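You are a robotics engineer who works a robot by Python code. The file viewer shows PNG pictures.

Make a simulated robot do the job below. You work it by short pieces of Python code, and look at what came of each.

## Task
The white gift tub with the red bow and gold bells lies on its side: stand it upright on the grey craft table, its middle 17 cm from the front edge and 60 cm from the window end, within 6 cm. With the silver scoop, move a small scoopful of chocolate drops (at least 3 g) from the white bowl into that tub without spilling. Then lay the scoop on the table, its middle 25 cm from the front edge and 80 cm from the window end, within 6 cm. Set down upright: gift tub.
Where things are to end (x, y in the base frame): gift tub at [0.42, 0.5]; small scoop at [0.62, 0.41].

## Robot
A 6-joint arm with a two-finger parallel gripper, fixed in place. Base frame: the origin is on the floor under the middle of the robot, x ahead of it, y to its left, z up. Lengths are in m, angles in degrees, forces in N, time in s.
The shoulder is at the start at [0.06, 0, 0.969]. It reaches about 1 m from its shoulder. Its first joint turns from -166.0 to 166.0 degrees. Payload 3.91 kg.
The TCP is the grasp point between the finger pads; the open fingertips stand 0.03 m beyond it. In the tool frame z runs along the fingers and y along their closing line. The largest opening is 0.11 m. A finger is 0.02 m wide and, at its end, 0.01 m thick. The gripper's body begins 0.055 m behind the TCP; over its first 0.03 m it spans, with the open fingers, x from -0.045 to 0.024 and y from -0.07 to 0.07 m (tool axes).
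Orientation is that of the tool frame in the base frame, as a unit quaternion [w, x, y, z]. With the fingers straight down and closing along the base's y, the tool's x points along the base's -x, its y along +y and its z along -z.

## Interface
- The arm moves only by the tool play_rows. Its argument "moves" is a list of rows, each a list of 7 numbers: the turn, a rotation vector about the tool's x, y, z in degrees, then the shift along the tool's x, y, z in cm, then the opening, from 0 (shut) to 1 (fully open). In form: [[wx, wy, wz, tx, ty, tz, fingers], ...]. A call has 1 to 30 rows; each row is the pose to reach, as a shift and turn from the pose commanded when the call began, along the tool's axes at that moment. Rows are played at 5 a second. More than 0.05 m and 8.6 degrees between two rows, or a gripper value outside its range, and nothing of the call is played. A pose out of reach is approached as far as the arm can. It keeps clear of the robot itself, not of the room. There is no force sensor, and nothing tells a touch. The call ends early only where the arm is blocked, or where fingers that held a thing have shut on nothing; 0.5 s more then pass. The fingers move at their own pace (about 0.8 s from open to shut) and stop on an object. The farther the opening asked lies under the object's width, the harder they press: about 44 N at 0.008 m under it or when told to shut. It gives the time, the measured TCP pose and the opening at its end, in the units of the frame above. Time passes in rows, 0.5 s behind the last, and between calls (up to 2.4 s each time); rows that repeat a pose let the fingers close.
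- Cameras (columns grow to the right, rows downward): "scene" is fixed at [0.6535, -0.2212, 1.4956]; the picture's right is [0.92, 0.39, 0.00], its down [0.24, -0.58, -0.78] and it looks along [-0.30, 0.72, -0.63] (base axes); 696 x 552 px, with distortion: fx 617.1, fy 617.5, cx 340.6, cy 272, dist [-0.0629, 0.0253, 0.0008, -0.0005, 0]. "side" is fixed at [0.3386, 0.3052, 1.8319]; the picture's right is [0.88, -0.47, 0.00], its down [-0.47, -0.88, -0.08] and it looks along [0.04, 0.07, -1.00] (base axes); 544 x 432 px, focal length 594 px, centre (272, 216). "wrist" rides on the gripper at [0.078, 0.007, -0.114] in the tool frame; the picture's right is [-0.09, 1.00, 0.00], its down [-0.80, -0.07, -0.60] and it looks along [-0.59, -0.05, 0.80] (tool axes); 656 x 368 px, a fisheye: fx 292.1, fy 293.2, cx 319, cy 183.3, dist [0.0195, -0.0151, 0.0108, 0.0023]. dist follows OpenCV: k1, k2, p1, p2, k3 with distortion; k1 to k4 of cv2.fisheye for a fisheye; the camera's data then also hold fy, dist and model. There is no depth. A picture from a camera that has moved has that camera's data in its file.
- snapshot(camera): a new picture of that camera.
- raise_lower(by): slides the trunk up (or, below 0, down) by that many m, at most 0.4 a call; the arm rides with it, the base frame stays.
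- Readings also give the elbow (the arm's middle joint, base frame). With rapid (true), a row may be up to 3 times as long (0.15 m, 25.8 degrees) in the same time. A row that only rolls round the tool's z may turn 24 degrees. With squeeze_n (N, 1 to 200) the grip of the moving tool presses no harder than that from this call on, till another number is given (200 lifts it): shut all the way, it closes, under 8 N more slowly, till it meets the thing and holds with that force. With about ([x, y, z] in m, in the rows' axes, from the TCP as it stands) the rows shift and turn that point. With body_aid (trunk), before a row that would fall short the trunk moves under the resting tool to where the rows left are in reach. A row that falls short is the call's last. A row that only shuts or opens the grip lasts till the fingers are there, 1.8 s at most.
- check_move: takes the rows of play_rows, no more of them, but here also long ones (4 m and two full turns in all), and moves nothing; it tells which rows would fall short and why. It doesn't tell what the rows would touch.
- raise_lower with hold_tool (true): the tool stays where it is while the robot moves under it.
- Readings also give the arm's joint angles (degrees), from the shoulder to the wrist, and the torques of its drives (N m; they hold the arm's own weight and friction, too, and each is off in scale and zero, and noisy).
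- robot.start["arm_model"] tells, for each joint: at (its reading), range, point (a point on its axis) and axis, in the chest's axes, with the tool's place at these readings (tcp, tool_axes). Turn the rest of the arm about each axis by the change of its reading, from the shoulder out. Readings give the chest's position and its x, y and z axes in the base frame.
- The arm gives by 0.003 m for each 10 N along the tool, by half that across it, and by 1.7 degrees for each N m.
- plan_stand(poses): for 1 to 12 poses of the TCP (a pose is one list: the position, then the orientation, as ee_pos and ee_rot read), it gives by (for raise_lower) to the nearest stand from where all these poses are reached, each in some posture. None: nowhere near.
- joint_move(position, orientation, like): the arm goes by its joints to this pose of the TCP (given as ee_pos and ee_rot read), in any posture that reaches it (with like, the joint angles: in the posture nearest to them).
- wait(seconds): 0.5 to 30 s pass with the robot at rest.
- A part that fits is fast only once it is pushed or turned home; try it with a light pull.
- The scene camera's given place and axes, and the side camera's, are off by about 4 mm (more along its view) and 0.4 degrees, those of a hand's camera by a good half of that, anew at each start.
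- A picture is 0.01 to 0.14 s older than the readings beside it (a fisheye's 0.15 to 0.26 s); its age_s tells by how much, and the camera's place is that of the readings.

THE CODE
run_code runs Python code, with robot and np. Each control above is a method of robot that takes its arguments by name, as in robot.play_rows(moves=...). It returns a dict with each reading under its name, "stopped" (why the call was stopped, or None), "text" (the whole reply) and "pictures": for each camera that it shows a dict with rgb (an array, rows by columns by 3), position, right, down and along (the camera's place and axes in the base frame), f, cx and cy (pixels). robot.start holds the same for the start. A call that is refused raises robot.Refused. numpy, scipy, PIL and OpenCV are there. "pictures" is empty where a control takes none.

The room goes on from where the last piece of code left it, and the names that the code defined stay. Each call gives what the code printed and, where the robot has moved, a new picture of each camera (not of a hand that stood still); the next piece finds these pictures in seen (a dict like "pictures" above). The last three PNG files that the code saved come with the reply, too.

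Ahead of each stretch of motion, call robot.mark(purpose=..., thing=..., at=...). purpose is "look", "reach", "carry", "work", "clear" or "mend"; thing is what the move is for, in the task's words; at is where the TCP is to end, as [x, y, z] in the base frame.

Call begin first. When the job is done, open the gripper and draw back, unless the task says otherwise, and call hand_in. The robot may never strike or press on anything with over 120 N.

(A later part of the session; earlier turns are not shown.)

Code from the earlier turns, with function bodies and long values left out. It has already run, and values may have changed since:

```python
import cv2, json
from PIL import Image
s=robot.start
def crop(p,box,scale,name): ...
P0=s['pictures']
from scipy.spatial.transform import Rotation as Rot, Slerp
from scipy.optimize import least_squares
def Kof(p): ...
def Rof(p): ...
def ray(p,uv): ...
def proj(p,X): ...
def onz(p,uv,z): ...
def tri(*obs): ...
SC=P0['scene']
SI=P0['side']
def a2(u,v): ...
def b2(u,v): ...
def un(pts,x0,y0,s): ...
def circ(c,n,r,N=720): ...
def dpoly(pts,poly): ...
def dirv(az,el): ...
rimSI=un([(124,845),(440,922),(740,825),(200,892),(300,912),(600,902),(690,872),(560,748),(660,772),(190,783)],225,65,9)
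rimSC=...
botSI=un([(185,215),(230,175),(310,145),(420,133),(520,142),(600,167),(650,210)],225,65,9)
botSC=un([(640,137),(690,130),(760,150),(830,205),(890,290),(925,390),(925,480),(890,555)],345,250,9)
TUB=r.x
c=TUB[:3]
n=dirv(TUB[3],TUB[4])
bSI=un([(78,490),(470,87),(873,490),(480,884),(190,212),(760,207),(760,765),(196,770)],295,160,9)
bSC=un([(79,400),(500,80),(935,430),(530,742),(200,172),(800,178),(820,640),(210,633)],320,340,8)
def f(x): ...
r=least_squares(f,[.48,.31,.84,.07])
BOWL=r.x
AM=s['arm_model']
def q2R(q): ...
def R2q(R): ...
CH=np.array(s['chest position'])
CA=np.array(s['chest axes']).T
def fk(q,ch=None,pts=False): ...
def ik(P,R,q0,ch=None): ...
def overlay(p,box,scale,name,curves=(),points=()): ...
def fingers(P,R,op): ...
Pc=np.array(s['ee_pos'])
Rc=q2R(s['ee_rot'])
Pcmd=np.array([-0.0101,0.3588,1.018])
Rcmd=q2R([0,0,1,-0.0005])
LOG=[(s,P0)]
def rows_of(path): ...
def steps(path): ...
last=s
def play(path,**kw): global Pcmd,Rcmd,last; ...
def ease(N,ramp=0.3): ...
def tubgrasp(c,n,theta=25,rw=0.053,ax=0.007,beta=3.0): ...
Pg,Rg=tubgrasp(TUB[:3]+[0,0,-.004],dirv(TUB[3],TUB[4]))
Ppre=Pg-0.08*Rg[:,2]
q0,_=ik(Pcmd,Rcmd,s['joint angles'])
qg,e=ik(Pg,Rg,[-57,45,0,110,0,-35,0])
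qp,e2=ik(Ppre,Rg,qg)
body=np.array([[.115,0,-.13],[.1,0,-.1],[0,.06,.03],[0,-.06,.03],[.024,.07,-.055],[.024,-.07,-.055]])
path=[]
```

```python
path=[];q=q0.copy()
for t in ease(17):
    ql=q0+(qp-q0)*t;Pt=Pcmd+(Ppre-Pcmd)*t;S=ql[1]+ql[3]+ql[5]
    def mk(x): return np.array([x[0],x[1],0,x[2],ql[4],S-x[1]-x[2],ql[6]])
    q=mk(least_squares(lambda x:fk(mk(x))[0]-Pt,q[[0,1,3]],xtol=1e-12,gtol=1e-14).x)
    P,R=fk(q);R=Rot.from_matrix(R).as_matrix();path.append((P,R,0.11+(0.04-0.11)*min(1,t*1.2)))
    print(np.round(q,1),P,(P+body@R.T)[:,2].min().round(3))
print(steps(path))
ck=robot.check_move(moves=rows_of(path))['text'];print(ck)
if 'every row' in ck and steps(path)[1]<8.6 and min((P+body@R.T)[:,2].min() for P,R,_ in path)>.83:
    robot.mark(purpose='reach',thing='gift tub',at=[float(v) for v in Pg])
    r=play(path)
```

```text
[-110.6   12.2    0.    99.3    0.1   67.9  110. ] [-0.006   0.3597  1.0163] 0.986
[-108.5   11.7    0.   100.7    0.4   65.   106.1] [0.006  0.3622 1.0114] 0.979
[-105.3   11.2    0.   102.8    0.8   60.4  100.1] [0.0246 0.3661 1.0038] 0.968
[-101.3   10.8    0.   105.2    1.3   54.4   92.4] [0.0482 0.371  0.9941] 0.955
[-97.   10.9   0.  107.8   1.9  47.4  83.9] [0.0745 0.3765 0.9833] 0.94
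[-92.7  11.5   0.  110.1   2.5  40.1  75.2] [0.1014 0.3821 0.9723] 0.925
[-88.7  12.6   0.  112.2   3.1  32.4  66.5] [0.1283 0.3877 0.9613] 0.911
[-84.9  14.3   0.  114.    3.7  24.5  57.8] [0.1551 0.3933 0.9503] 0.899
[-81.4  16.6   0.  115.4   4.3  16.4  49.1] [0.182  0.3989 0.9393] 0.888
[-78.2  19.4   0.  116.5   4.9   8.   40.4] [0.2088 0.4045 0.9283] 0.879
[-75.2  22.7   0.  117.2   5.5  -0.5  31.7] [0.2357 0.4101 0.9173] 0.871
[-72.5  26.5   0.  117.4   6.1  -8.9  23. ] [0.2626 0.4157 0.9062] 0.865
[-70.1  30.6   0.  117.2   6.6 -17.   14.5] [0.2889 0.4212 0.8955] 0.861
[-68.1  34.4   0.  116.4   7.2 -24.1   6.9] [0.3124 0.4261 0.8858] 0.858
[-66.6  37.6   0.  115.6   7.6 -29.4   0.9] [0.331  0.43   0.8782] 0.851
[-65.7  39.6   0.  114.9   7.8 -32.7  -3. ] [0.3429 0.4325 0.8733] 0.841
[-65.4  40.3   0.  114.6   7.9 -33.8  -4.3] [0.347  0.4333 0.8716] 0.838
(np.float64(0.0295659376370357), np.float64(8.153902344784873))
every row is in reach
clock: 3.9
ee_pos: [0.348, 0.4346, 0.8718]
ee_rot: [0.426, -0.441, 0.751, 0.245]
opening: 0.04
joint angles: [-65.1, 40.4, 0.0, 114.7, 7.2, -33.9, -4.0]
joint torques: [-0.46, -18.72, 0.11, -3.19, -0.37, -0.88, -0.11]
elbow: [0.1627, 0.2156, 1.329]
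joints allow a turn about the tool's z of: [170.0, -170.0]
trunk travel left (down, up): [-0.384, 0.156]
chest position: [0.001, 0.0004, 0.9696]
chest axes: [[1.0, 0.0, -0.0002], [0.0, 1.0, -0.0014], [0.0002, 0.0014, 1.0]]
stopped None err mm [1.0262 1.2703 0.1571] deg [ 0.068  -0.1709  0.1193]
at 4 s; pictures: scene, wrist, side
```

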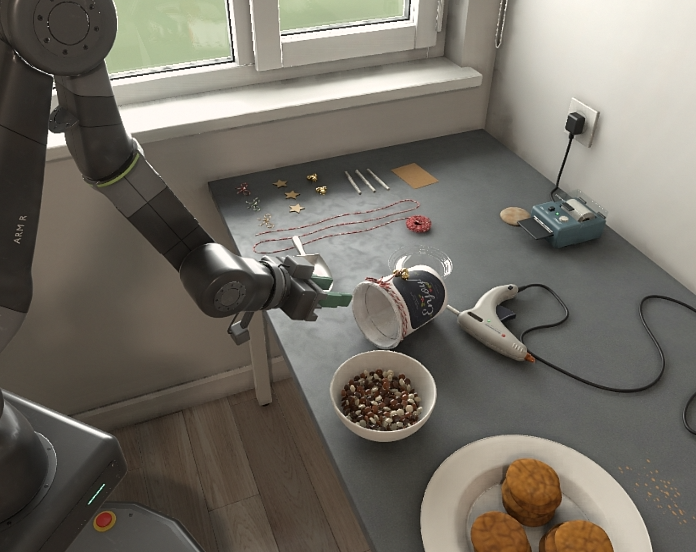

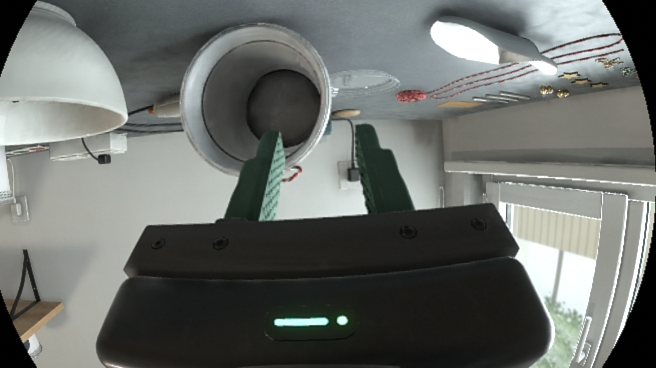

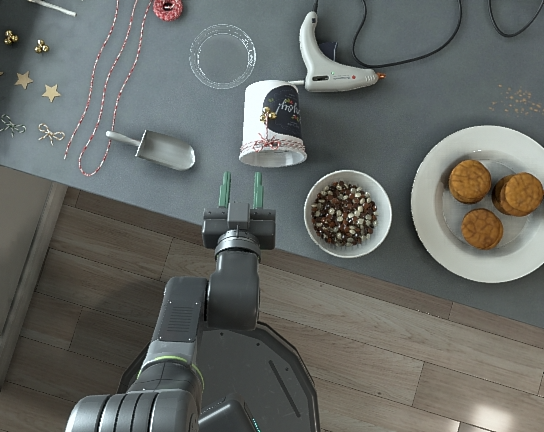

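```python
P1=dict(seen);LOG.append((last,P1));pose1=(np.array(last['ee_pos']),q2R(last['ee_rot']))
c=TUB[:3];n=dirv(TUB[3],TUB[4])
tc=[circ(c,n,TUB[5]),circ(c-n*TUB[7],n,TUB[6]),circ(BOWL[:3],[0,0,1],BOWL[3])]
overlay(P1['scene'],(290,260,390,340),10,'a.png',fingers(*pose1,.04))
overlay(P1['side'],(195,145,295,235),10,'b.png',fingers(*pose1,.04))
overlay(P1['wrist'],(0,0,420,230),3,'c.png',fingers(*pose1,.04)+tc)
```

```text
at 4 s; pictures: a.png, b.png, c.png
```

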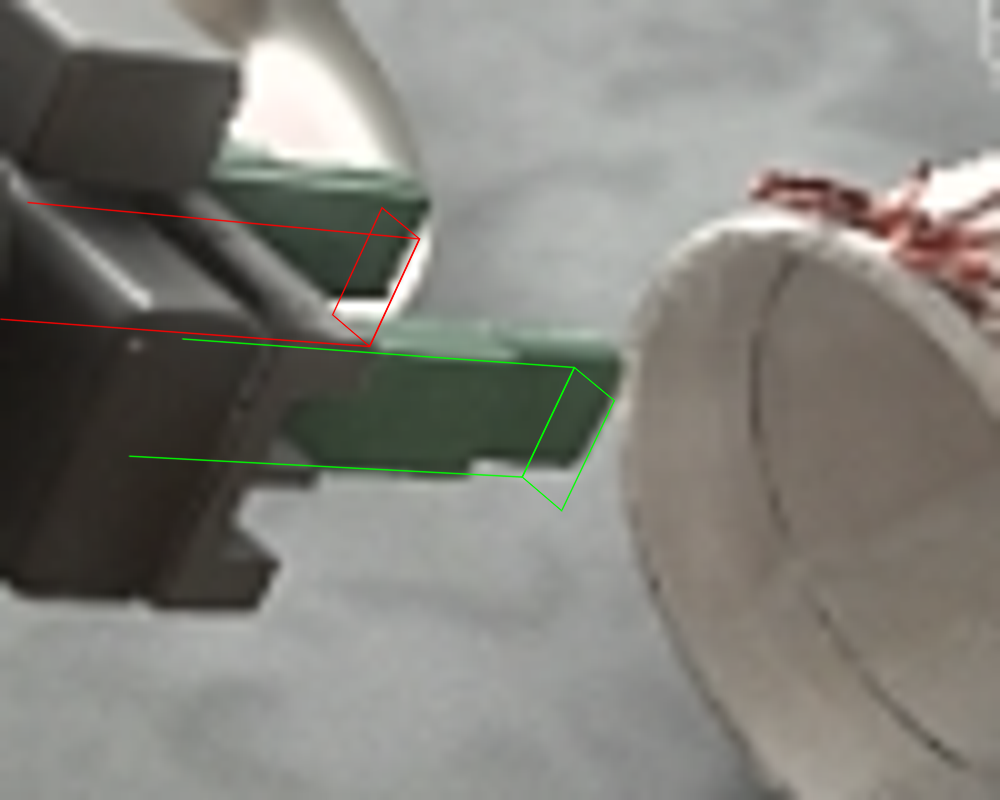

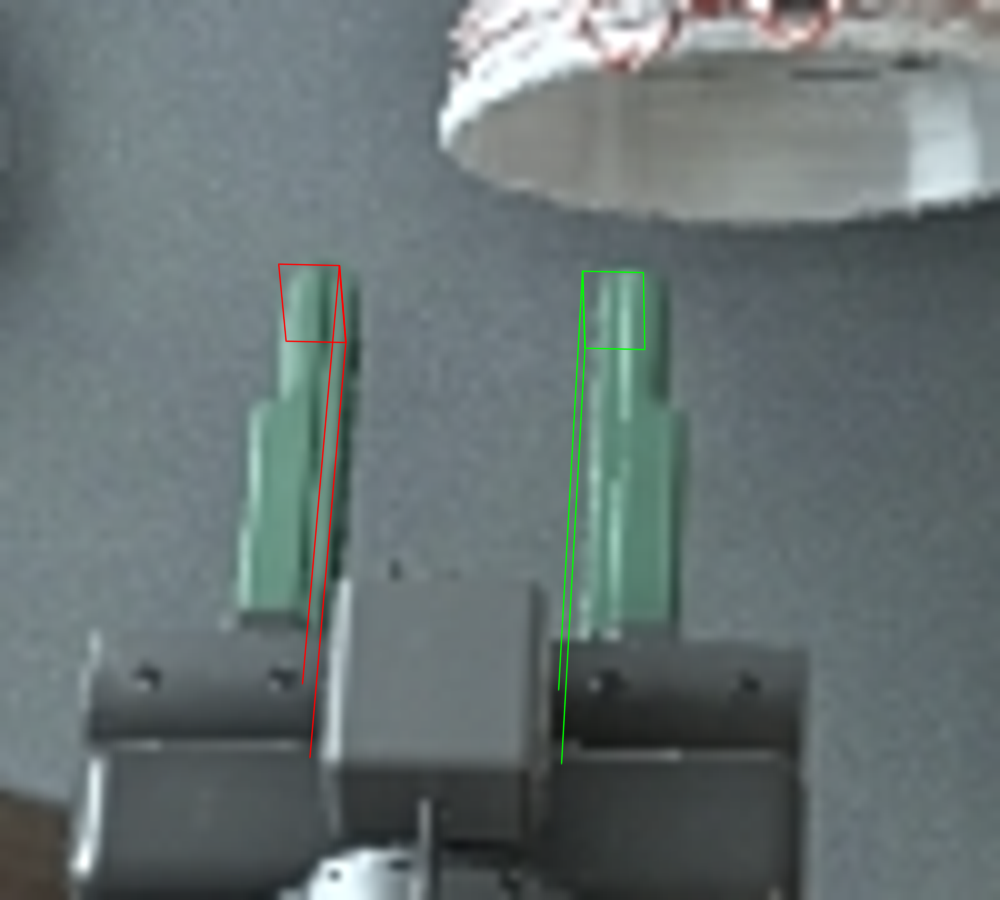

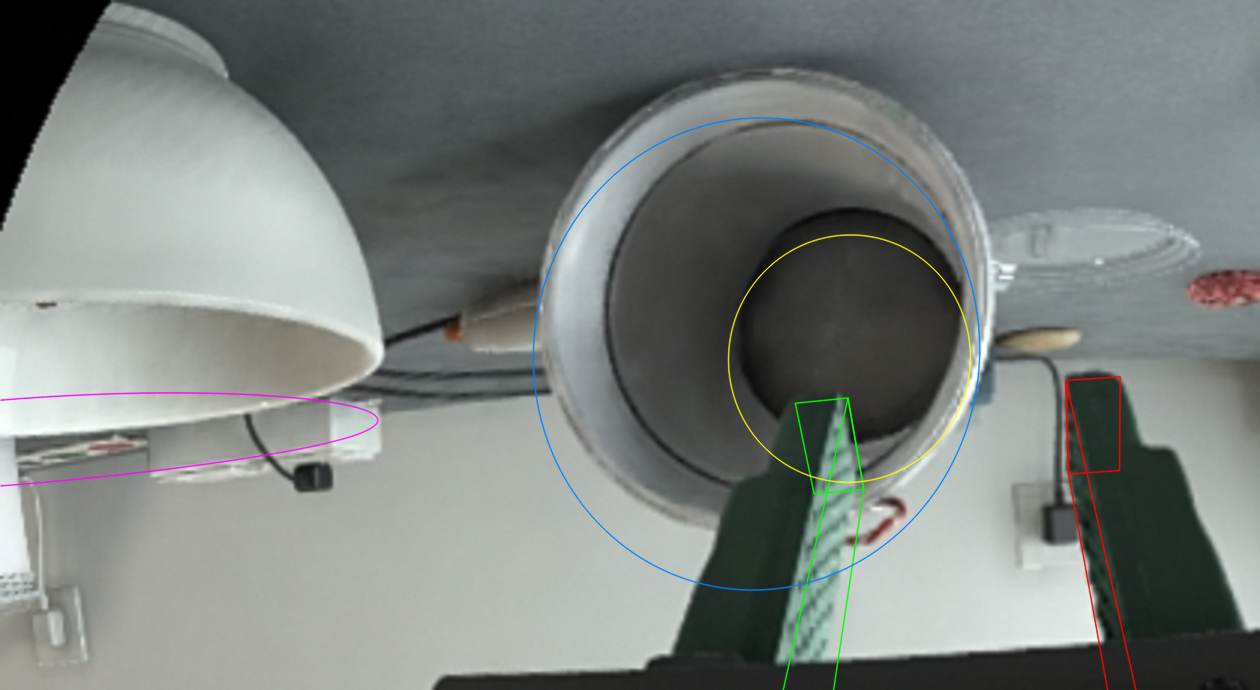

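```python
crop(P1['wrist'],(385,0,645,125),5,'a.png')
crop(P0['wrist'],(470,0,640,260),5,'b.png')
crop(SC,(200,150,450,265),5,'c.png')
```

```text
at 4 s; pictures: a.png, b.png, c.png
```

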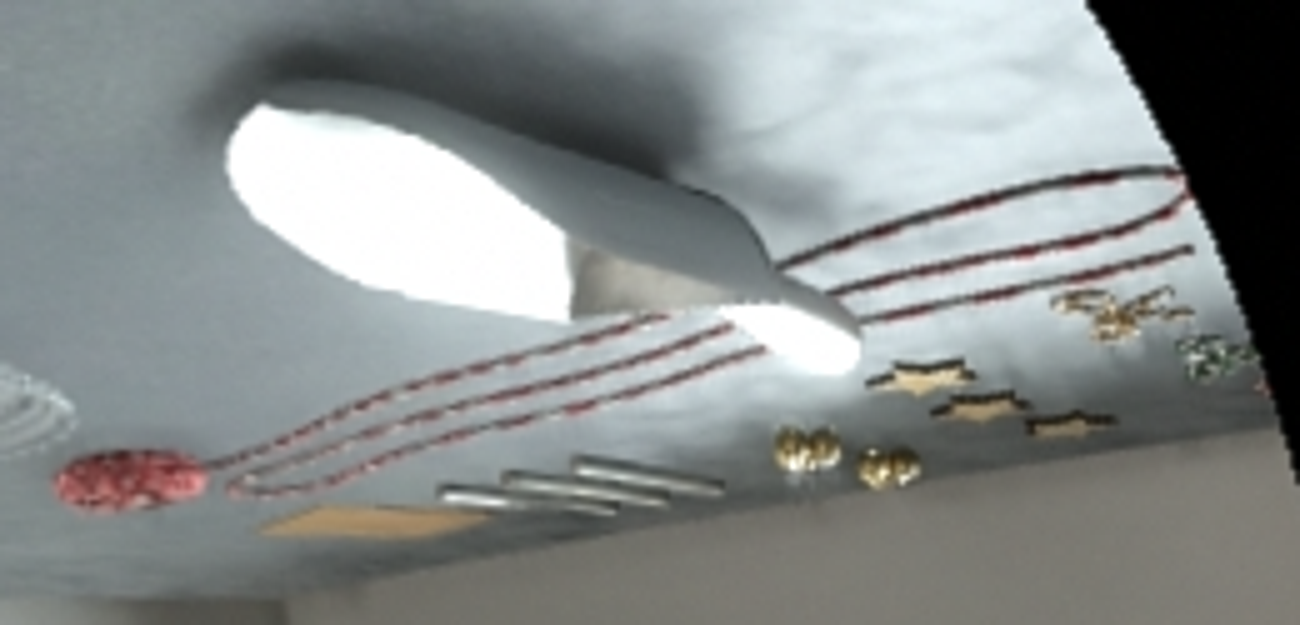

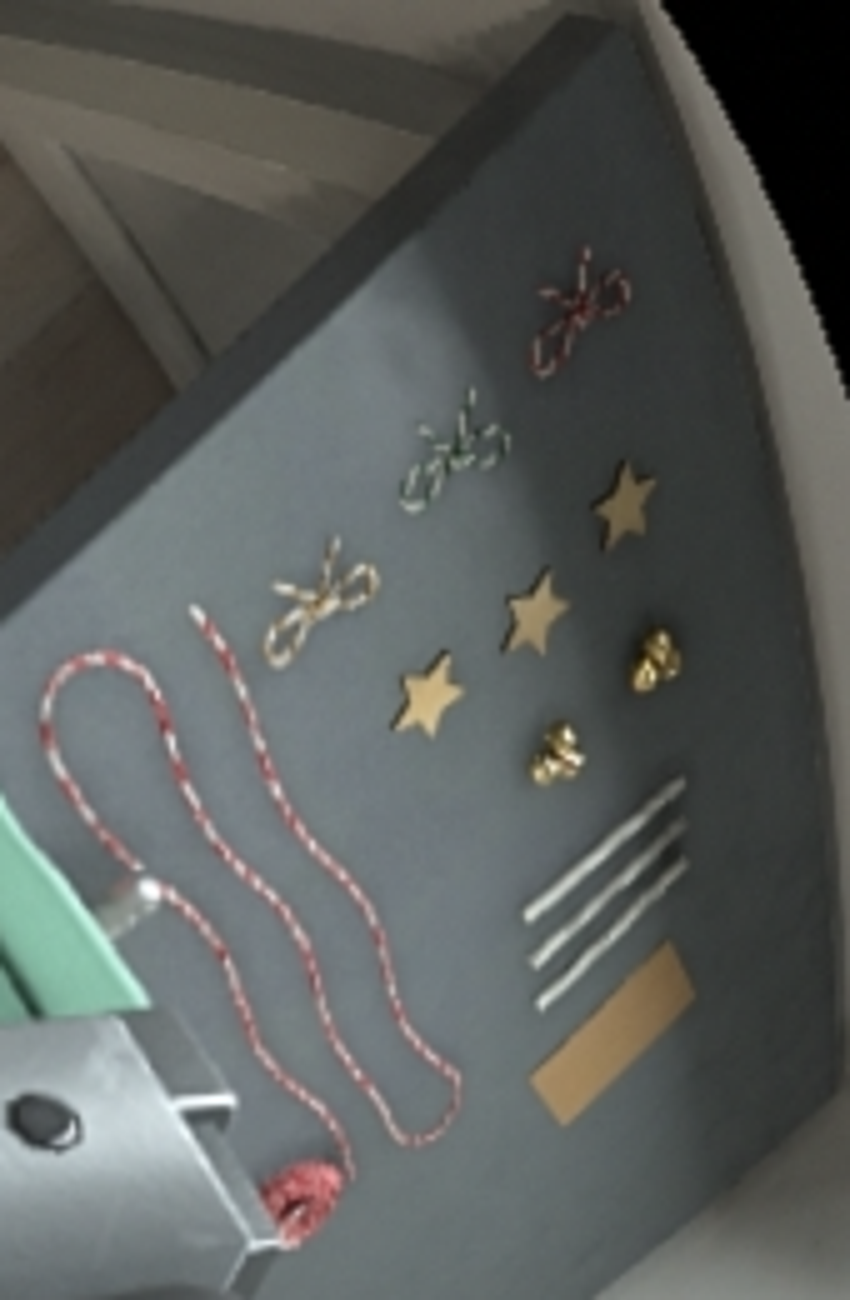

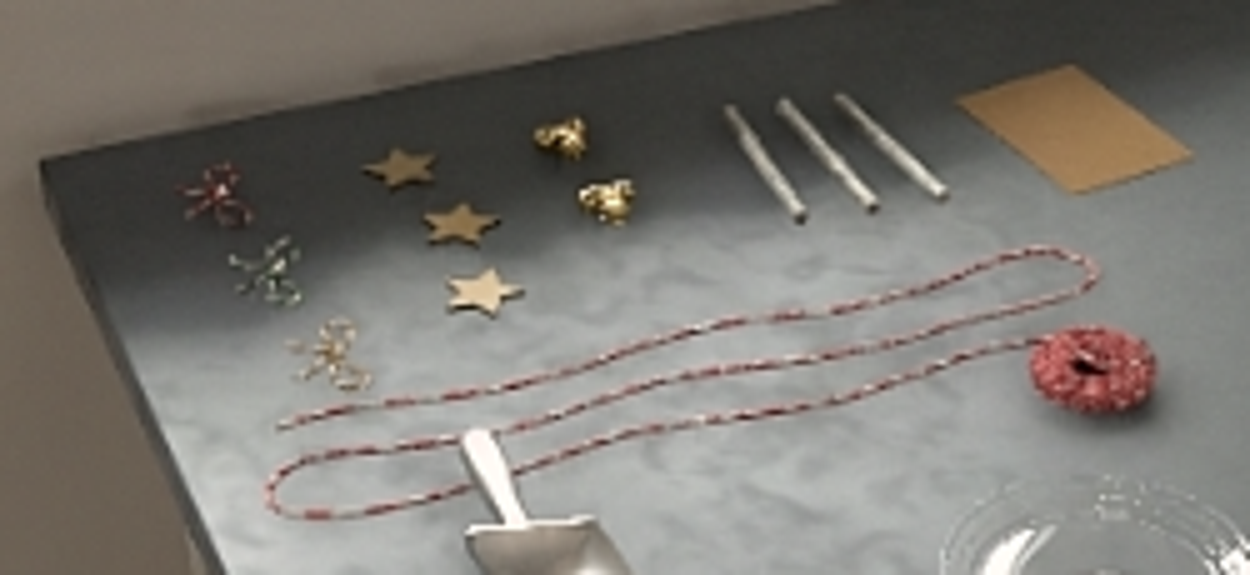

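```python
crop(SI,(0,0,200,180),6,'a.png')
W0=P0['wrist'];W1=P1['wrist'];pose0=(np.array(s['ee_pos']),q2R(s['ee_rot']))
def adj(p,d):
    # d: shift (m) and turn (deg) in camera axes
    R=Rof(p);q=dict(p);q['position']=np.array(p['position'])+d[:3]@R
    R2=Rot.from_rotvec(np.radians(d[3:6])).as_matrix().T@R
    q['right'],q['down'],q['along']=R2;return q
w1=lambda u,v:un((u,v),385,0,5);w0=lambda u,v:un((u,v),470,0,5);sc=lambda u,v:un((u,v),200,150,5)
def cen(p,uv,rad):
    im=p['rgb'].astype(float);x0,y0=int(uv[0]-rad),int(uv[1]-rad);x0=max(x0,0)
    sub=im[y0:y0+2*rad+1,x0:x0+2*rad+1];w=np.clip(sub[...,0]-sub[...,2]-5,0,None)
    yy,xx=np.mgrid[:w.shape[0],:w.shape[1]];return np.array([x0+(w*xx).sum()/w.sum(),y0+(w*yy).sum()/w.sum()])
print(cen(SI,(51.5,92),12),cen(SI,(24,79.5),12))
LM={'star1':{'SC':sc(484,291),'SI':cen(SI,(51.5,92),12),'W0':w0(429,697),'W1':w1(924,379)},
'star2':{'SC':sc(461,223),'SI':cen(SI,(24,79.5),12),'W0':w0(536,614),'W1':w1(983,409)},
'star3':{'SC':sc(401,166),'W0':w0(626,506),'W1':w1(1068,427)},
'end':{'SC':sc(277,428),'SI':(65,159.5),'W0':w0(191,607),'W1':w1(1193,248)},
'card1':{'SC':sc(1072,194),'W0':w0(529,1080)},
'card2':{'SC':sc(1195,156),'W0':w0(563,1126)},
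'card3':{'SC':sc(956,102),'W0':w0(670,940)},
'card4':{'SC':sc(1072,64),'W0':w0(696,992)},
'st1':{'SC':sc(802,217),'W0':w0(526,919),'W1':w1(574,465)},
'st2':{'SC':sc(875,207),'W0':w0(531,967),'W1':w1(504,480)},
'st3':{'SC':sc(945,196),'W0':w0(537,1008),'W1':w1(441,494)},
'spool':{'SC':sc(1094,369),'SI':(167.8,6.5),'W1':w1(130,480)},
'c2':{'SC':un((468,343),280,225,12),'SI':un((457,150),100,115,10),'W1':w1(570,321)},
'c1':{'SC':un((160,375),280,225,12),'SI':un((355,410),100,115,10)},
'led':{'SC':a2(876,443),'SI':b2(849,257)},
}
for i,(a,b) in enumerate([((437,395),(328,461)),((468,466),(394,477)),((533,550),(502,498)),((550,640),(585,553)),((645,575),(590,440))]):
    LM['d%d'%i]={'SC':un(a,320,340,8),'SI':un(b,295,160,9)}
# tool points: (pose, tool xyz, camera, observed = nominal projection + offset)
def tp(pose,x): return pose[0]+pose[1]@np.array(x,float)
TP=[(tp(pose0,[0,.055,.03]),'SC',(3.2,-4.7)),(tp(pose0,[0,-.06,.03]),'SC',(3.3,-4.8)),(tp(pose0,[0,.06,.03]),'SI',(1.9,0.2)),(tp(pose0,[0,-.06,.03]),'SI',(2.4,0.3)),
(tp(pose1,[0,.02,.03]),'SC',(1.3,-4.2)),(tp(pose1,[0,-.03,.03]),'SC',(1.0,-4.3)),(tp(pose1,[0,.025,.03]),'SI',(1.0,0.4)),(tp(pose1,[0,-.025,.03]),'SI',(2.1,0.1))]
TP=[(X,c,proj({'SC':SC,'SI':SI}[c],X)[0]+o) for X,c,o in TP]
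rimW=un([(541,310),(555,235),(600,160),(680,92),(780,67),(870,90),(945,160),(985,240),(994,320),(975,400),(930,470),(700,525),(620,480),(565,410)],0,0,3)
bW=un([(385,350),(350,322),(270,300),(150,291),(50,293),(360,378),(280,405),(150,427),(50,436)],0,0,3)
names=list(LM);WV={'W0':W0,'W1':W1}
def cams(x):
    C={'SC':adj(SC,x[0:6]),'SI':adj(SI,x[6:12])}
    for i,k in enumerate(WV): C[k]=adj(WV[k],x[12:18]+x[18+6*i:24+6*i])
    return C
nb=18+6*len(WV)
sig=np.r_[[.004,.004,.008,.4,.4,.4]*2,[.002]*3,[.25]*3,([.0007]*3+[.1]*3)*len(WV)]
def fb(x):
    C=cams(x);T=x[nb:nb+8];B=x[nb+8:nb+12];L=x[nb+12:].reshape(-1,3);out=[x[:nb]/sig]
    for nme,X in zip(names,L):
        for c,uv in LM[nme].items(): out.append((proj(C[c],X)[0]-uv)/.5)
    for X,c,uv in TP: out.append((proj(C[c],X)[0]-uv)/.9)
    n=dirv(T[3],T[4]);C1=circ(T[:3],n,T[5],120);C2=circ(T[:3]-n*T[7],n,T[6],120);C3=circ(B[:3],[0,0,1],B[3],120)
    out+=[dpoly(rimSI,proj(C['SI'],C1))/.7,dpoly(rimSC,proj(C['SC'],C1))/.7,dpoly(rimW,proj(C['W1'],C1))/1.5,dpoly(botSI,proj(C['SI'],C2))/.5,dpoly(botSC,proj(C['SC'],C2))/.5,dpoly(bSI,proj(C['SI'],C3))/.5,dpoly(bSC,proj(C['SC'],C3))/.5,dpoly(bW,proj(C['W1'],C3))/2.5]
    return np.concatenate(out)
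C=cams(np.zeros(nb))
x0=np.r_[np.zeros(nb),TUB-[0,0,.012,0,0,0,0,0],BOWL-[0,0,.012,0],np.concatenate([tri(*[(C[c],uv) for c,uv in LM[k].items()])[0] for k in names])]
rb=least_squares(fb,x0,x_scale='jac',loss='soft_l1',max_nfev=40)
x=rb.x;XB=x.copy();C=cams(x)
print(x[:nb].reshape(-1,6));print('tub',x[nb:nb+8],'bowl',x[nb+8:nb+12])
for k,X in zip(names,x[nb+12:].reshape(-1,3)): print(k,X,[(c,np.round(proj(C[c],X)[0]-uv,1)) for c,uv in LM[k].items()])
print([np.round(proj(C[c],X)[0]-uv,1) for X,c,uv in TP])
T=x[nb:nb+8];n=dirv(T[3],T[4]);print('low',circ(T[:3],n,T[5])[:,2].min(),circ(T[:3]-n*T[7],n,T[6])[:,2].min())
```

```text
[50.9024 92.3038] [23.0339 79.4332]
[[ 0.0001 -0.     -0.0063 -0.4015 -0.1502 -0.1867]
 [-0.0007  0.0011  0.0012  0.079  -0.1263  0.1742]
 [-0.0003  0.0004 -0.0013 -0.0025  0.1921  0.0732]
 [ 0.0001 -0.     -0.0001  0.0229  0.0187 -0.025 ]
 [-0.0002  0.0001 -0.0001 -0.0234  0.006   0.0379]]
tub [   0.4224    0.4661    0.8178 -116.6461    6.3448    0.0583    0.0467    0.1224] bowl [0.488  0.3202 0.8275 0.0749]
star1 [0.1248 0.7743 0.7614] [('SC', array([-0.3,  0.1])), ('SI', array([0.1, 0. ])), ('W0', array([0.4, 0.1])), ('W1', array([-0.1, -0.1]))]
star2 [0.0903 0.8201 0.7615] [('SC', array([-0.4,  0.1])), ('SI', array([0.1, 0.1])), ('W0', array([0.4, 0. ])), ('W1', array([-0.2, -0.1]))]
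star3 [0.0451 0.8525 0.762 ] [('SC', array([0.4, 0.3])), ('W0', array([-0. , -0.1])), ('W1', array([0.1, 0.2]))]
end [0.091  0.651  0.7604] [('SC', array([-0.3,  0. ])), ('SI', array([-0.3, -0.1])), ('W0', array([-0. ,  0.3])), ('W1', array([-0.1, -0.1]))]
card1 [0.336  0.9521 0.7618] [('SC', array([-0.,  0.])), ('W0', array([0., 0.]))]
card2 [0.3779 1.0087 0.7609] [('SC', array([-0.,  0.])), ('W0', array([0., 0.]))]
card3 [0.2581 1.0149 0.76  ] [('SC', array([ 0.1, -0.3])), ('W0', array([-0.4, -0.1]))]
card4 [0.298  1.0715 0.7592] [('SC', array([-0. ,  0.1])), ('W0', array([0.2, 0.1]))]
st1 [0.2315 0.8833 0.7635] [('SC', array([ 0.3, -0.1])), ('W0', array([-0.3, -0.1])), ('W1', array([0.2, 0.1]))]
st2 [0.2588 0.9027 0.7641] [('SC', array([ 0.1, -0. ])), ('W0', array([-0.2, -0.2])), ('W1', array([0. , 0.1]))]
st3 [0.2848 0.9233 0.7644] [('SC', array([0. , 0.1])), ('W0', array([-0. , -0.1])), ('W1', array([0. , 0.1]))]
spool [0.3892 0.8146 0.767 ] [('SC', array([-0., -0.])), ('SI', array([ 0.2, -0. ])), ('W1', array([ 0.2, -0. ]))]
c2 [0.2475 0.6251 0.7793] [('SC', array([0. , 0.1])), ('SI', array([-0., -0.])), ('W1', array([0., 0.]))]
c1 [0.2106 0.5895 0.787 ] [('SC', array([ 0., -0.])), ('SI', array([-0.,  0.]))]
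led [0.5911 0.5546 0.7915] [('SC', array([-0.2,  0. ])), ('SI', array([ 0.2, -0.2]))]
d0 [0.4694 0.338  0.7979] [('SC', array([ 0., -0.])), ('SI', array([-0.,  0.]))]
d1 [0.4794 0.329  0.7926] [('SC', array([ 0.3, -0. ])), ('SI', array([-0.2,  0.3]))]
d2 [0.4964 0.3157 0.7922] [('SC', array([ 0., -0.])), ('SI', array([-0.,  0.]))]
d3 [0.5057 0.2987 0.7915] [('SC', array([-0.,  0.])), ('SI', array([ 0., -0.]))]
d4 [0.5169 0.3176 0.7931] [('SC', array([ 0., -0.])), ('SI', array([-0.,  0.]))]
[array([0.1, 0.2]), array([ 0.5, -0. ]), array([0. , 0.7]), array([-0.3,  0.6]), array([ 0.3, -0.2]), array([ 0.4, -0.2]), array([ 0.6, -0.1]), array([-0.5,  0.1])]
low 0.7598799822625738 0.7578785787864533
at 4 s; pictures: a.png
```

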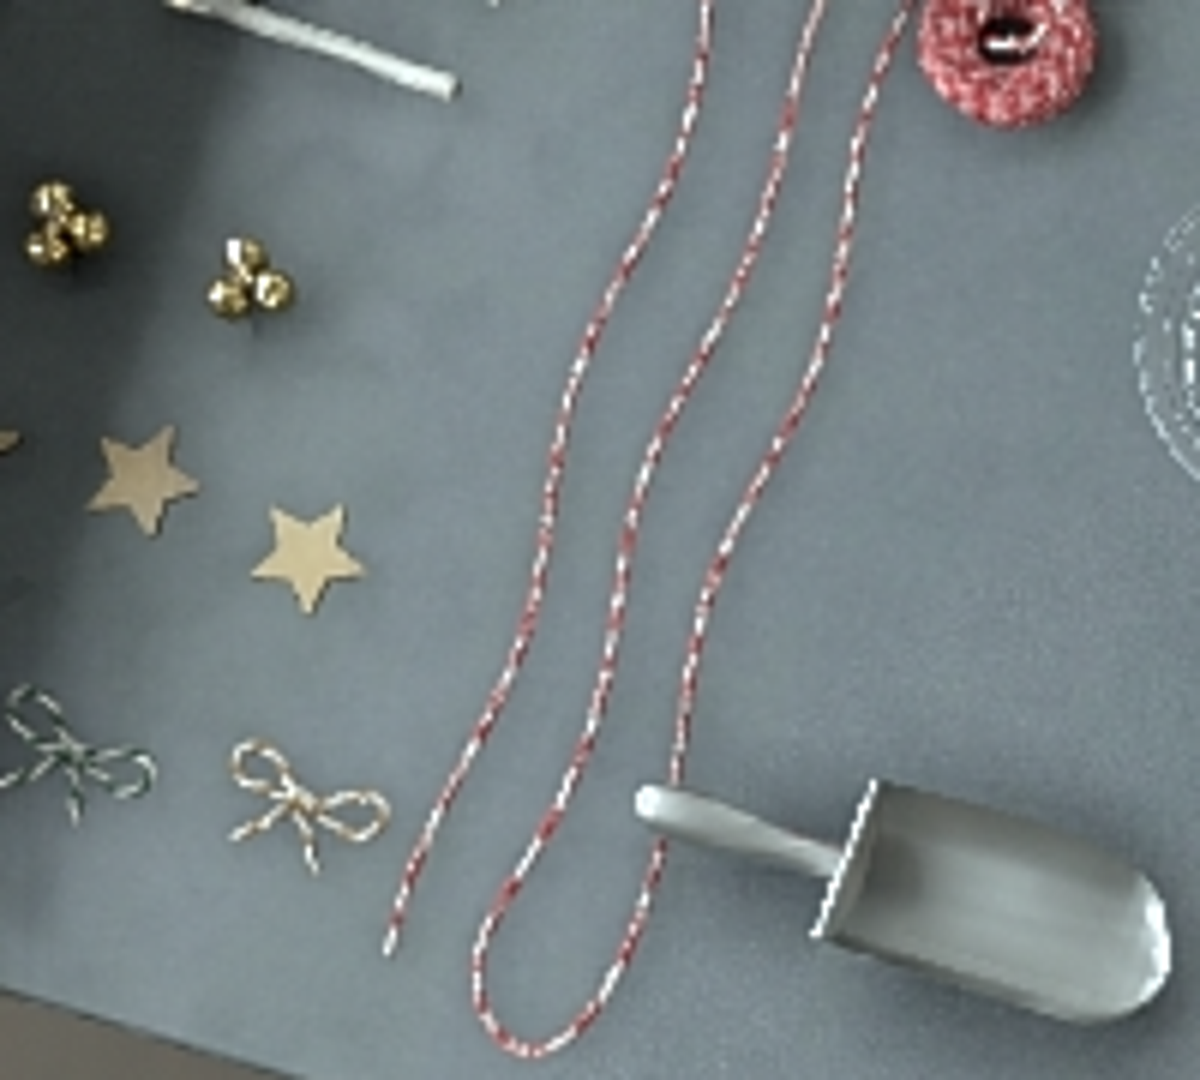

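```python
TUB=XB[nb:nb+8].copy();BOWL=XB[nb+8:nb+12].copy();ZT=0.7595
def cal(pics): return {k:adj(v,{'scene':XB[0:6],'side':XB[6:12],'wrist':XB[12:18]}[k]) for k,v in pics.items()}
def seg(Pa,Ra,Pb,Rb,N,oa,ob=None,ramp=.4):
    ob=oa if ob is None else ob
    rv=Rot.from_matrix(Rb@Ra.T).as_rotvec()
    return [(Pa+(Pb-Pa)*t,Rot.from_rotvec(rv*t).as_matrix()@Ra,oa+(ob-oa)*t) for t in ease(N,ramp)]
Pg,Rg=tubgrasp(TUB[:3],dirv(TUB[3],TUB[4]),rw=0.054,beta=3.8,ax=0.007)
Pg=Pg-[.0007,.0007,0]
path=seg(Pcmd,Rcmd,Pg,Rg,7,.04,.026)
print(Pg,steps(path))
robot.mark(purpose='reach',thing='gift tub',at=[float(v) for v in Pg])
r=play(path+[(Pg,Rg,0.0)],squeeze_n=20)
```

```text
[0.3772 0.496  0.821 ] (np.float64(0.017321711793620517), np.float64(0.1823382568973987))
clock: 7.7
ee_pos: [0.3774, 0.4964, 0.8209]
ee_rot: [0.425, -0.435, 0.756, 0.242]
opening: 0.0088
joint angles: [-65.3, 51.0, 0.0, 102.8, 9.2, -32.7, -5.0]
joint torques: [-0.12, -22.8, 0.0, -3.04, -0.5, -1.01, -0.07]
elbow: [0.187, 0.275, 1.2794]
joints allow a turn about the tool's z of: [170.0, -160.0]
trunk travel left (down, up): [-0.384, 0.156]
chest position: [0.0012, 0.0007, 0.9696]
chest axes: [[1.0, 0.0, -0.0004], [0.0, 1.0, -0.0017], [0.0004, 0.0017, 1.0]]
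stopped None err mm [ 0.2165  0.4376 -0.1354] deg [0.0069 0.2269 0.1307]
at 8 s; pictures: scene, wrist, side
```

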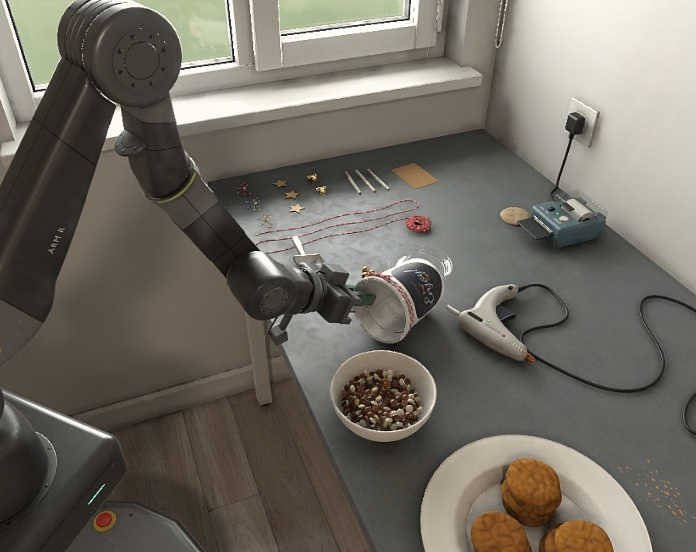

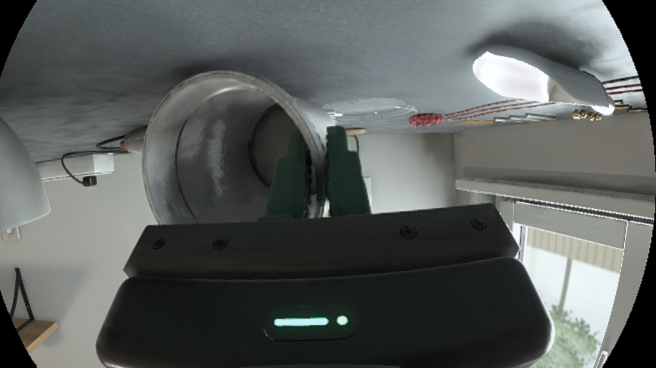

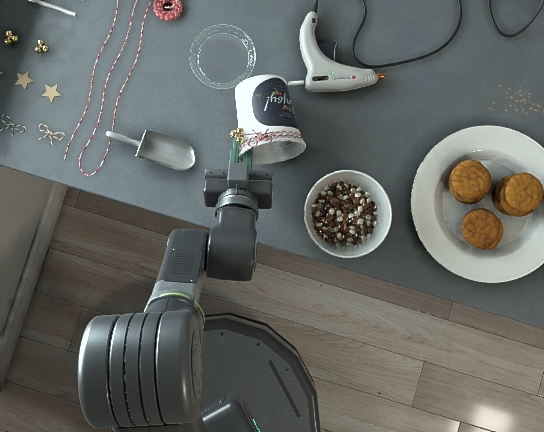

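```python
P2=cal(seen);LOG.append((last,dict(seen)));pose2=(np.array(last['ee_pos']),q2R(last['ee_rot']))
crop(P2['scene'],(335,245,455,355),9,'a.png')
crop(P2['side'],(215,65,320,180),9,'b.png')
crop(P2['wrist'],(120,50,420,240),4,'c.png')
```

```text
at 8 s; pictures: a.png, b.png, c.png
```

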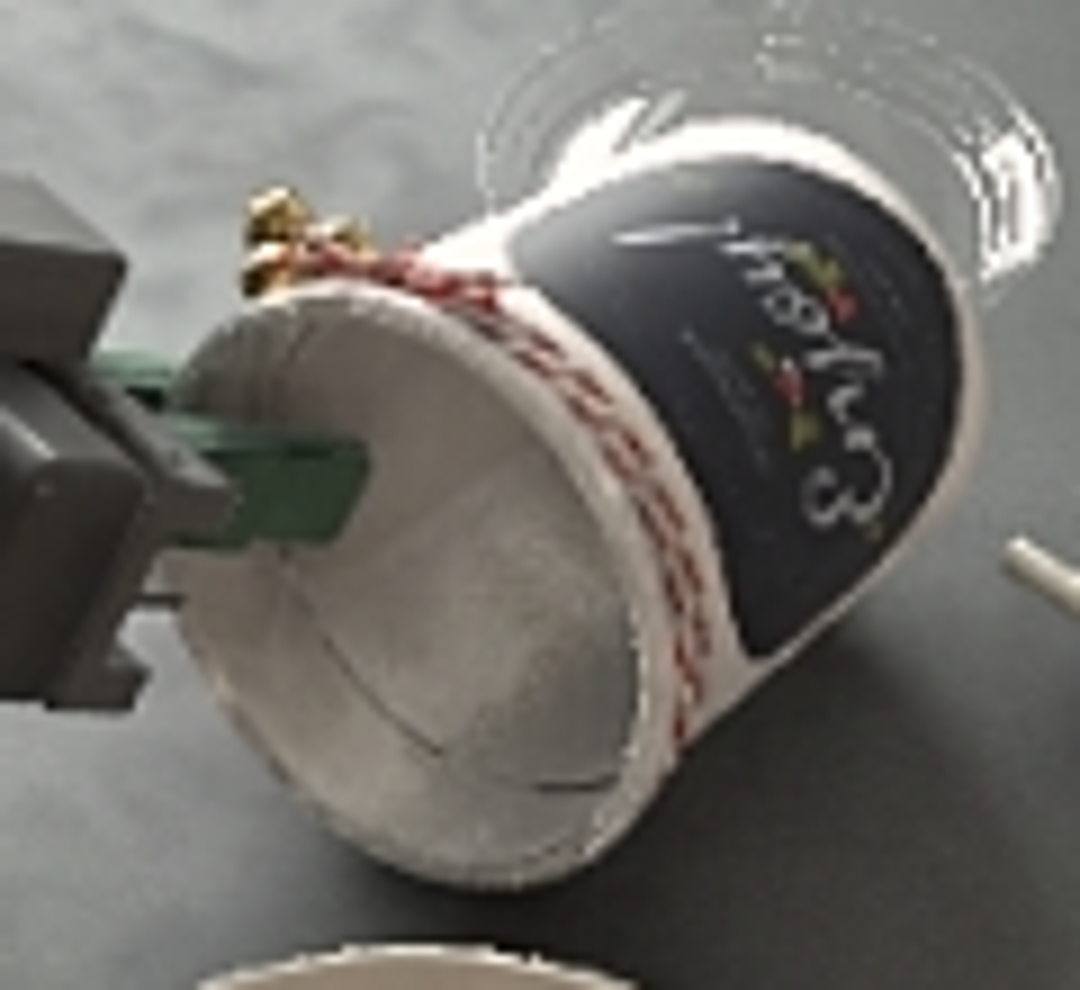

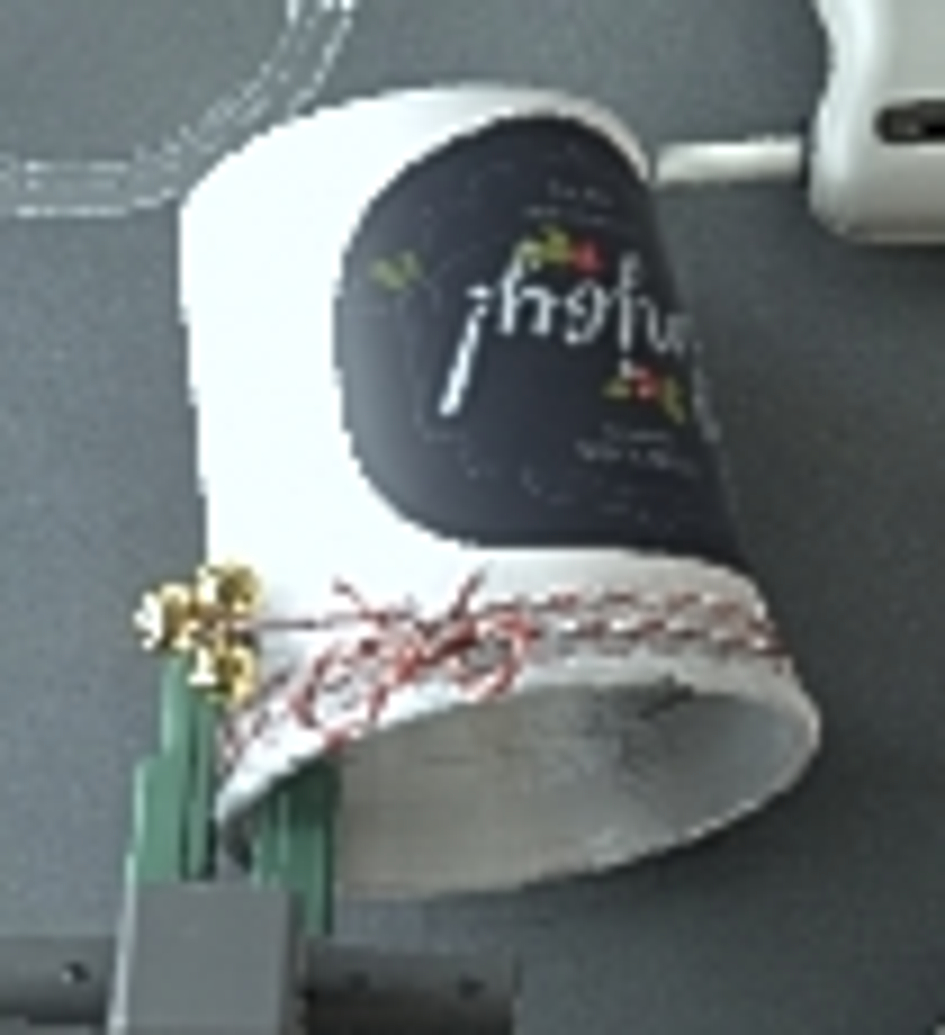

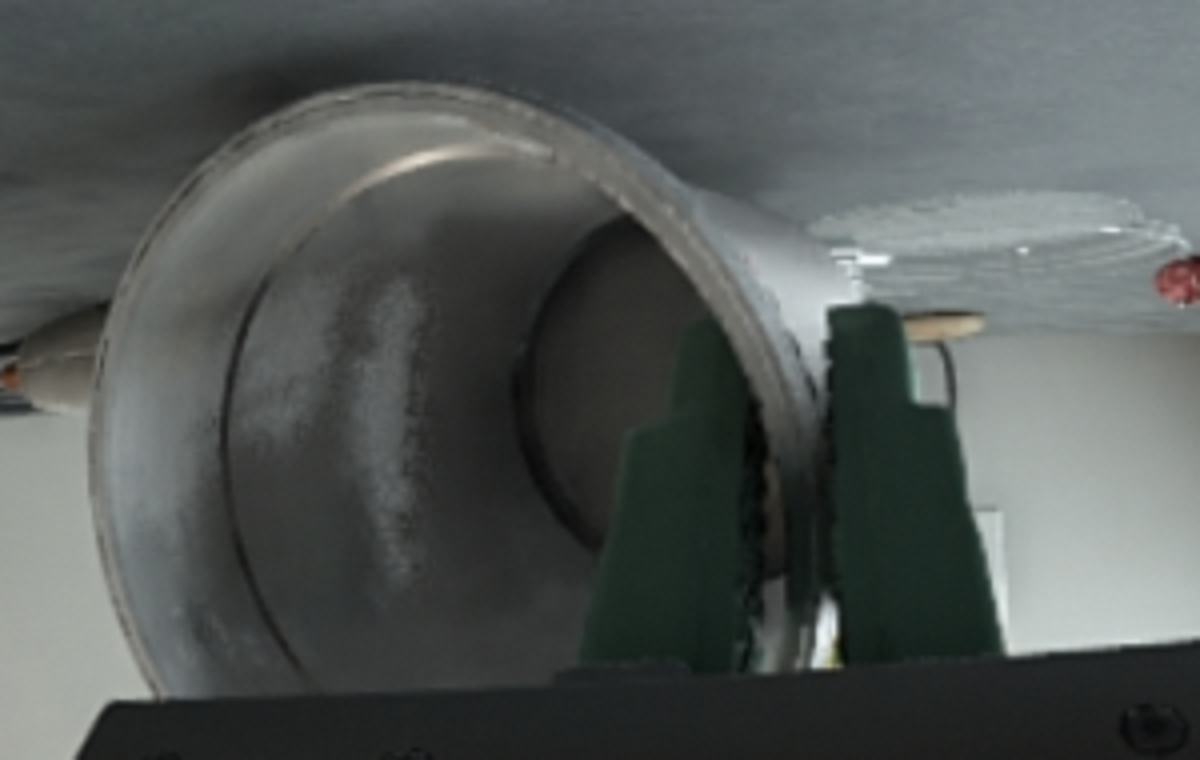

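```python
def fittub(obs,x0):
    def f(x):
        n=np.array(x[3:6]);nn=np.linalg.norm(n);n=n/nn
        Cs=[circ(x[:3],n,TUB[5],180),circ(x[:3]-n*TUB[7],n,TUB[6],180)]
        return np.r_[np.concatenate([dpoly(pts,proj(p,Cs[k]))*w for p,k,pts,w in obs]),(nn-1)*10]
    r=least_squares(f,x0,x_scale=[.01]*3+[.1]*3);print(np.round(r.fun,1));return r.x[:3],r.x[3:]/np.linalg.norm(r.x[3:])
c2,n2=fittub([(P2['scene'],0,un([(190,350),(250,303),(340,280),(450,320),(560,420),(640,550),(672,690),(650,800),(590,865),(500,893),(400,870),(290,795),(200,660)],335,245,9),1),
(P2['scene'],1,un([(680,128),(740,117),(820,138),(890,190),(950,270),(985,360),(980,460),(955,520)],335,245,9),1),
(P2['side'],0,un([(215,825),(245,775),(560,660),(680,657),(780,682),(822,735),(780,800),(680,850),(560,885),(420,902)],215,65,9),1),
(P2['side'],1,un([(185,200),(230,155),(330,108),(460,84),(560,90),(620,120),(652,170)],215,65,9),1),
(P2['wrist'],0,un([(150,695),(105,580),(88,460),(105,330),(160,210),(260,120),(400,78),(540,105),(660,175),(760,290),(815,430)],120,50,4),.4)],np.r_[TUB[:3],dirv(TUB[3]+10,TUB[4])])
print(c2,n2,np.degrees(np.arctan2(n2[1],n2[0])),np.degrees(np.arcsin(n2[2])),circ(c2,n2,TUB[5])[:,2].min(),circ(c2-n2*TUB[7],n2,TUB[6])[:,2].min())
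ct=Rcmd.T@(c2-Pcmd);nt=Rcmd.T@n2;print(ct,nt)
def align(a,b):
    v=np.cross(a,b);return Rot.from_rotvec(v/np.linalg.norm(v)*np.arctan2(np.linalg.norm(v),a@b)).as_matrix()
Rf=align(n2,np.array([0,0,1.]))@Rcmd
cf=np.array([.422,.502,ZT+TUB[7]+0.02]);Pf=cf-Rf@ct
qa,_=ik(Pcmd,Rcmd,last['joint angles'])
for yaw in (-10,0,10):
    R_=Rot.from_euler('z',yaw,degrees=True).as_matrix()@Rf
    print(yaw,cf-R_@ct,ik(cf-R_@ct,R_,[-60,45,0,60,0,95,0]))
```

```text
[ 0.4  0.   0.6  0.1  0.8  0.5  0.2  0.7  0.5  0.5  0.2  0.1  0.7  0.7  0.6  0.3  0.2  0.5  0.3  0.5  0.   0.3  0.4  0.9  0.8  0.3  0.2  0.7  0.5
  0.5  0.4  0.6  0.6  0.5  0.5  0.6  0.   0.4  1.   0.7  0.5  0.2  0.3  0.2  0.3  0.   0.3  0.5  0.1 -0. ]
[0.4258 0.4737 0.8235] [-0.3095 -0.9367  0.1639] -108.28312876595349 9.435762542721125 0.7660000791463789 0.7573726249433531
[-0.0046 -0.0532  0.0035] [ 0.3627 -0.2086 -0.9082]
-10 [0.3745 0.5259 0.8957] (array([-67.9174,  61.0466,   0.    ,  45.0721,  -8.1989,  97.2582,  10.7997]), np.float64(0.0034253313084464886))
0 [0.3711 0.5173 0.8957] (array([-69.0156,  58.7926,   0.    ,  50.3112, -11.5926,  92.8588,   2.9244]), np.float64(0.00205335366274264))
10 [0.3692 0.5082 0.8957] (array([-69.9029,  56.4445,   0.    ,  55.6887, -14.8616,  87.9579,  -4.6844]), np.float64(0.0014628827556071393))
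at 8 s; pictures: none, as the robot has not moved
```

```python
qb,_=ik(Pf,Rf,[-60,45,0,60,0,95,0])
mt=ct-nt*TUB[7]/2;m0=Pcmd+Rcmd@mt;m1=Pf+Rf@mt
def lowest(P,R):
    c=P+R@ct;n=R@nt;return min(circ(c,n,TUB[5],60)[:,2].min(),circ(c-n*TUB[7],n,TUB[6],60)[:,2].min())
N=18;path=[];q=qa.copy()
ts=np.r_[0,ease(N-1,.3)];lift=np.r_[ease(6,.5),np.ones(N-6)]
for t,lf in zip(ts,lift):
    ql=qa+(qb-qa)*t;M=m0+(m1-m0)*t;S=ql[1]+ql[3]+ql[5]
    ztop=0.866;M[2]=m0[2]+(ztop-m0[2])*lf-(ztop-m1[2])*np.clip((t-.45)/.55,0,1)**2
    def mk(x): return np.array([x[0],x[1],0,x[2],ql[4],S-x[1]-x[2],ql[6]])
    def ff(x): P,R=fk(mk(x));return P+R@mt-M
    q=mk(least_squares(ff,q[[0,1,3]],xtol=1e-12,gtol=1e-14).x)
    P,R=fk(q);R=Rot.from_matrix(R).as_matrix();path.append((P,R,0))
    print(np.round(q,1),P,round(lowest(P,R)-ZT,3))
print(steps(path))
ck=robot.check_move(moves=rows_of(path))['text'];print(ck)
if 'every row' in ck and steps(path)[1]<8.6:
    robot.mark(purpose='carry',thing='gift tub',at=[float(v) for v in Pf-[0,0,.02]])
    r=play(path)
```

```text
[-65.5  50.7   0.  102.4  10.  -32.   -5.7] [0.3772 0.4959 0.8246] 0.001
[-65.3  48.8   0.  102.4   9.7 -29.2  -5.6] [0.3772 0.4955 0.8355] 0.01
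[-64.9  45.6   0.  101.9   9.  -22.8  -5.3] [0.377  0.4943 0.852 ] 0.021
[-64.3  42.1   0.  100.6   7.9 -13.7  -4.8] [0.377  0.4927 0.8701] 0.031
[-63.7  39.3   0.   98.2   6.5  -3.3  -4.3] [0.3771 0.4912 0.8856] 0.037
[-63.3  37.9   0.   95.2   4.9   7.2  -3.6] [0.3772 0.4904 0.8952] 0.037
[-63.2  37.5   0.   91.7   3.2  17.2  -3. ] [0.3774 0.4903 0.9009] 0.034
[-63.3  37.8   0.   87.8   1.6  26.9  -2.3] [0.3775 0.491  0.9062] 0.032
[-63.6  38.7   0.   83.6   0.   36.3  -1.7] [0.3775 0.4925 0.9108] 0.03
[-64.1  40.1   0.   79.2  -1.6  45.3  -1. ] [0.3773 0.4946 0.914 ] 0.029
[-64.8  42.1   0.   74.7  -3.2  53.9  -0.4] [0.3769 0.4973 0.9157] 0.028
[-65.5  44.6   0.   70.1  -4.9  62.1   0.2] [0.3762 0.5005 0.9155] 0.026
[-66.4  47.5   0.   65.4  -6.5  70.    0.9] [0.3753 0.5042 0.9136] 0.025
[-67.2  50.7   0.   60.8  -8.1  77.4   1.5] [0.3742 0.5081 0.91  ] 0.024
[-68.   53.8   0.   56.6  -9.5  83.8   2.1] [0.373  0.5117 0.9052] 0.022
[-68.5  56.4   0.   53.2 -10.6  88.7   2.5] [0.372  0.5147 0.9005] 0.021
[-68.9  58.2   0.   51.1 -11.3  91.8   2.8] [0.3713 0.5166 0.897 ] 0.02
[-69.   58.8   0.   50.3 -11.6  92.9   2.9] [0.3711 0.5173 0.8957] 0.02
(np.float64(0.018153229008820732), np.float64(6.250650368234199))
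every row is in reach
clock: 11.5
ee_pos: [0.3723, 0.5186, 0.8971]
ee_rot: [-0.096, -0.543, 0.811, -0.192]
opening: 0.0088
joint angles: [-69.0, 58.4, 0.0, 50.7, -11.5, 92.8, 3.0]
joint torques: [-0.13, -29.55, 0.05, -7.61, -1.31, 0.42, -0.04]
elbow: [0.1823, 0.319, 1.2383]
joints allow a turn about the tool's z of: [170.0, -170.0]
trunk travel left (down, up): [-0.384, 0.156]
chest position: [0.0004, 0.0032, 0.9689]
chest axes: [[1.0, 0.0, -0.0005], [0.0, 1.0, -0.0024], [0.0005, 0.0024, 1.0]]
stopped None err mm [1.2306 1.34   1.3977] deg [-0.0858  0.1053 -0.2132]
at 12 s; pictures: scene, wrist, side
```

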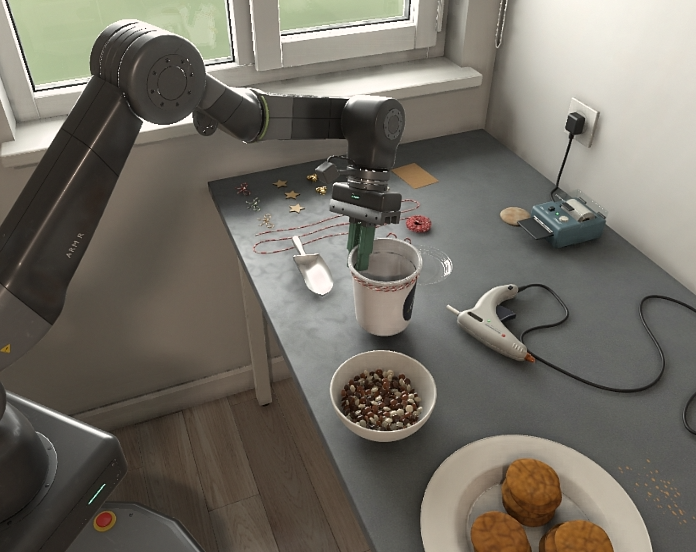

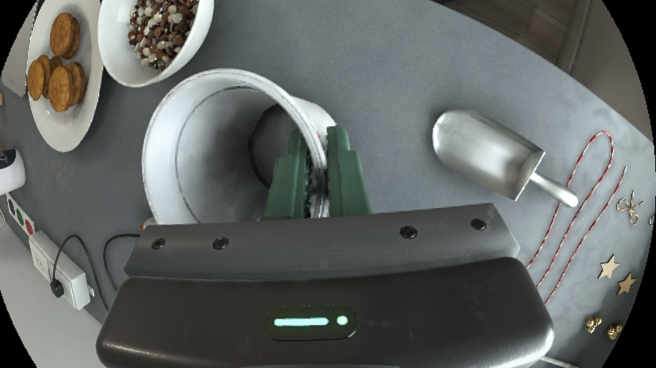

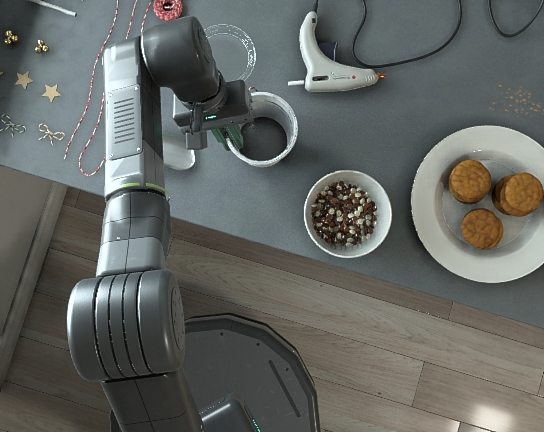

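```python
P3=cal(seen);LOG.append((last,dict(seen)));pose3=(np.array(last['ee_pos']),q2R(last['ee_rot']))
c=pose3[0]+pose3[1]@ct;n=pose3[1]@nt;print(c,n)
tc=[circ(c,n,TUB[5]),circ(c-n*TUB[7],n,TUB[6]),circ(BOWL[:3],[0,0,1],BOWL[3])]
overlay(P3['scene'],(330,225,450,345),8,'a.png',tc)
overlay(P3['wrist'],(80,0,400,240),4,'b.png',tc)
crop(P3['wrist'],(420,95,600,220),7,'c.png')
```

```text
[0.4232 0.5032 0.9032] [0.0018 0.0015 1.    ]
at 12 s; pictures: a.png, b.png, c.png
```

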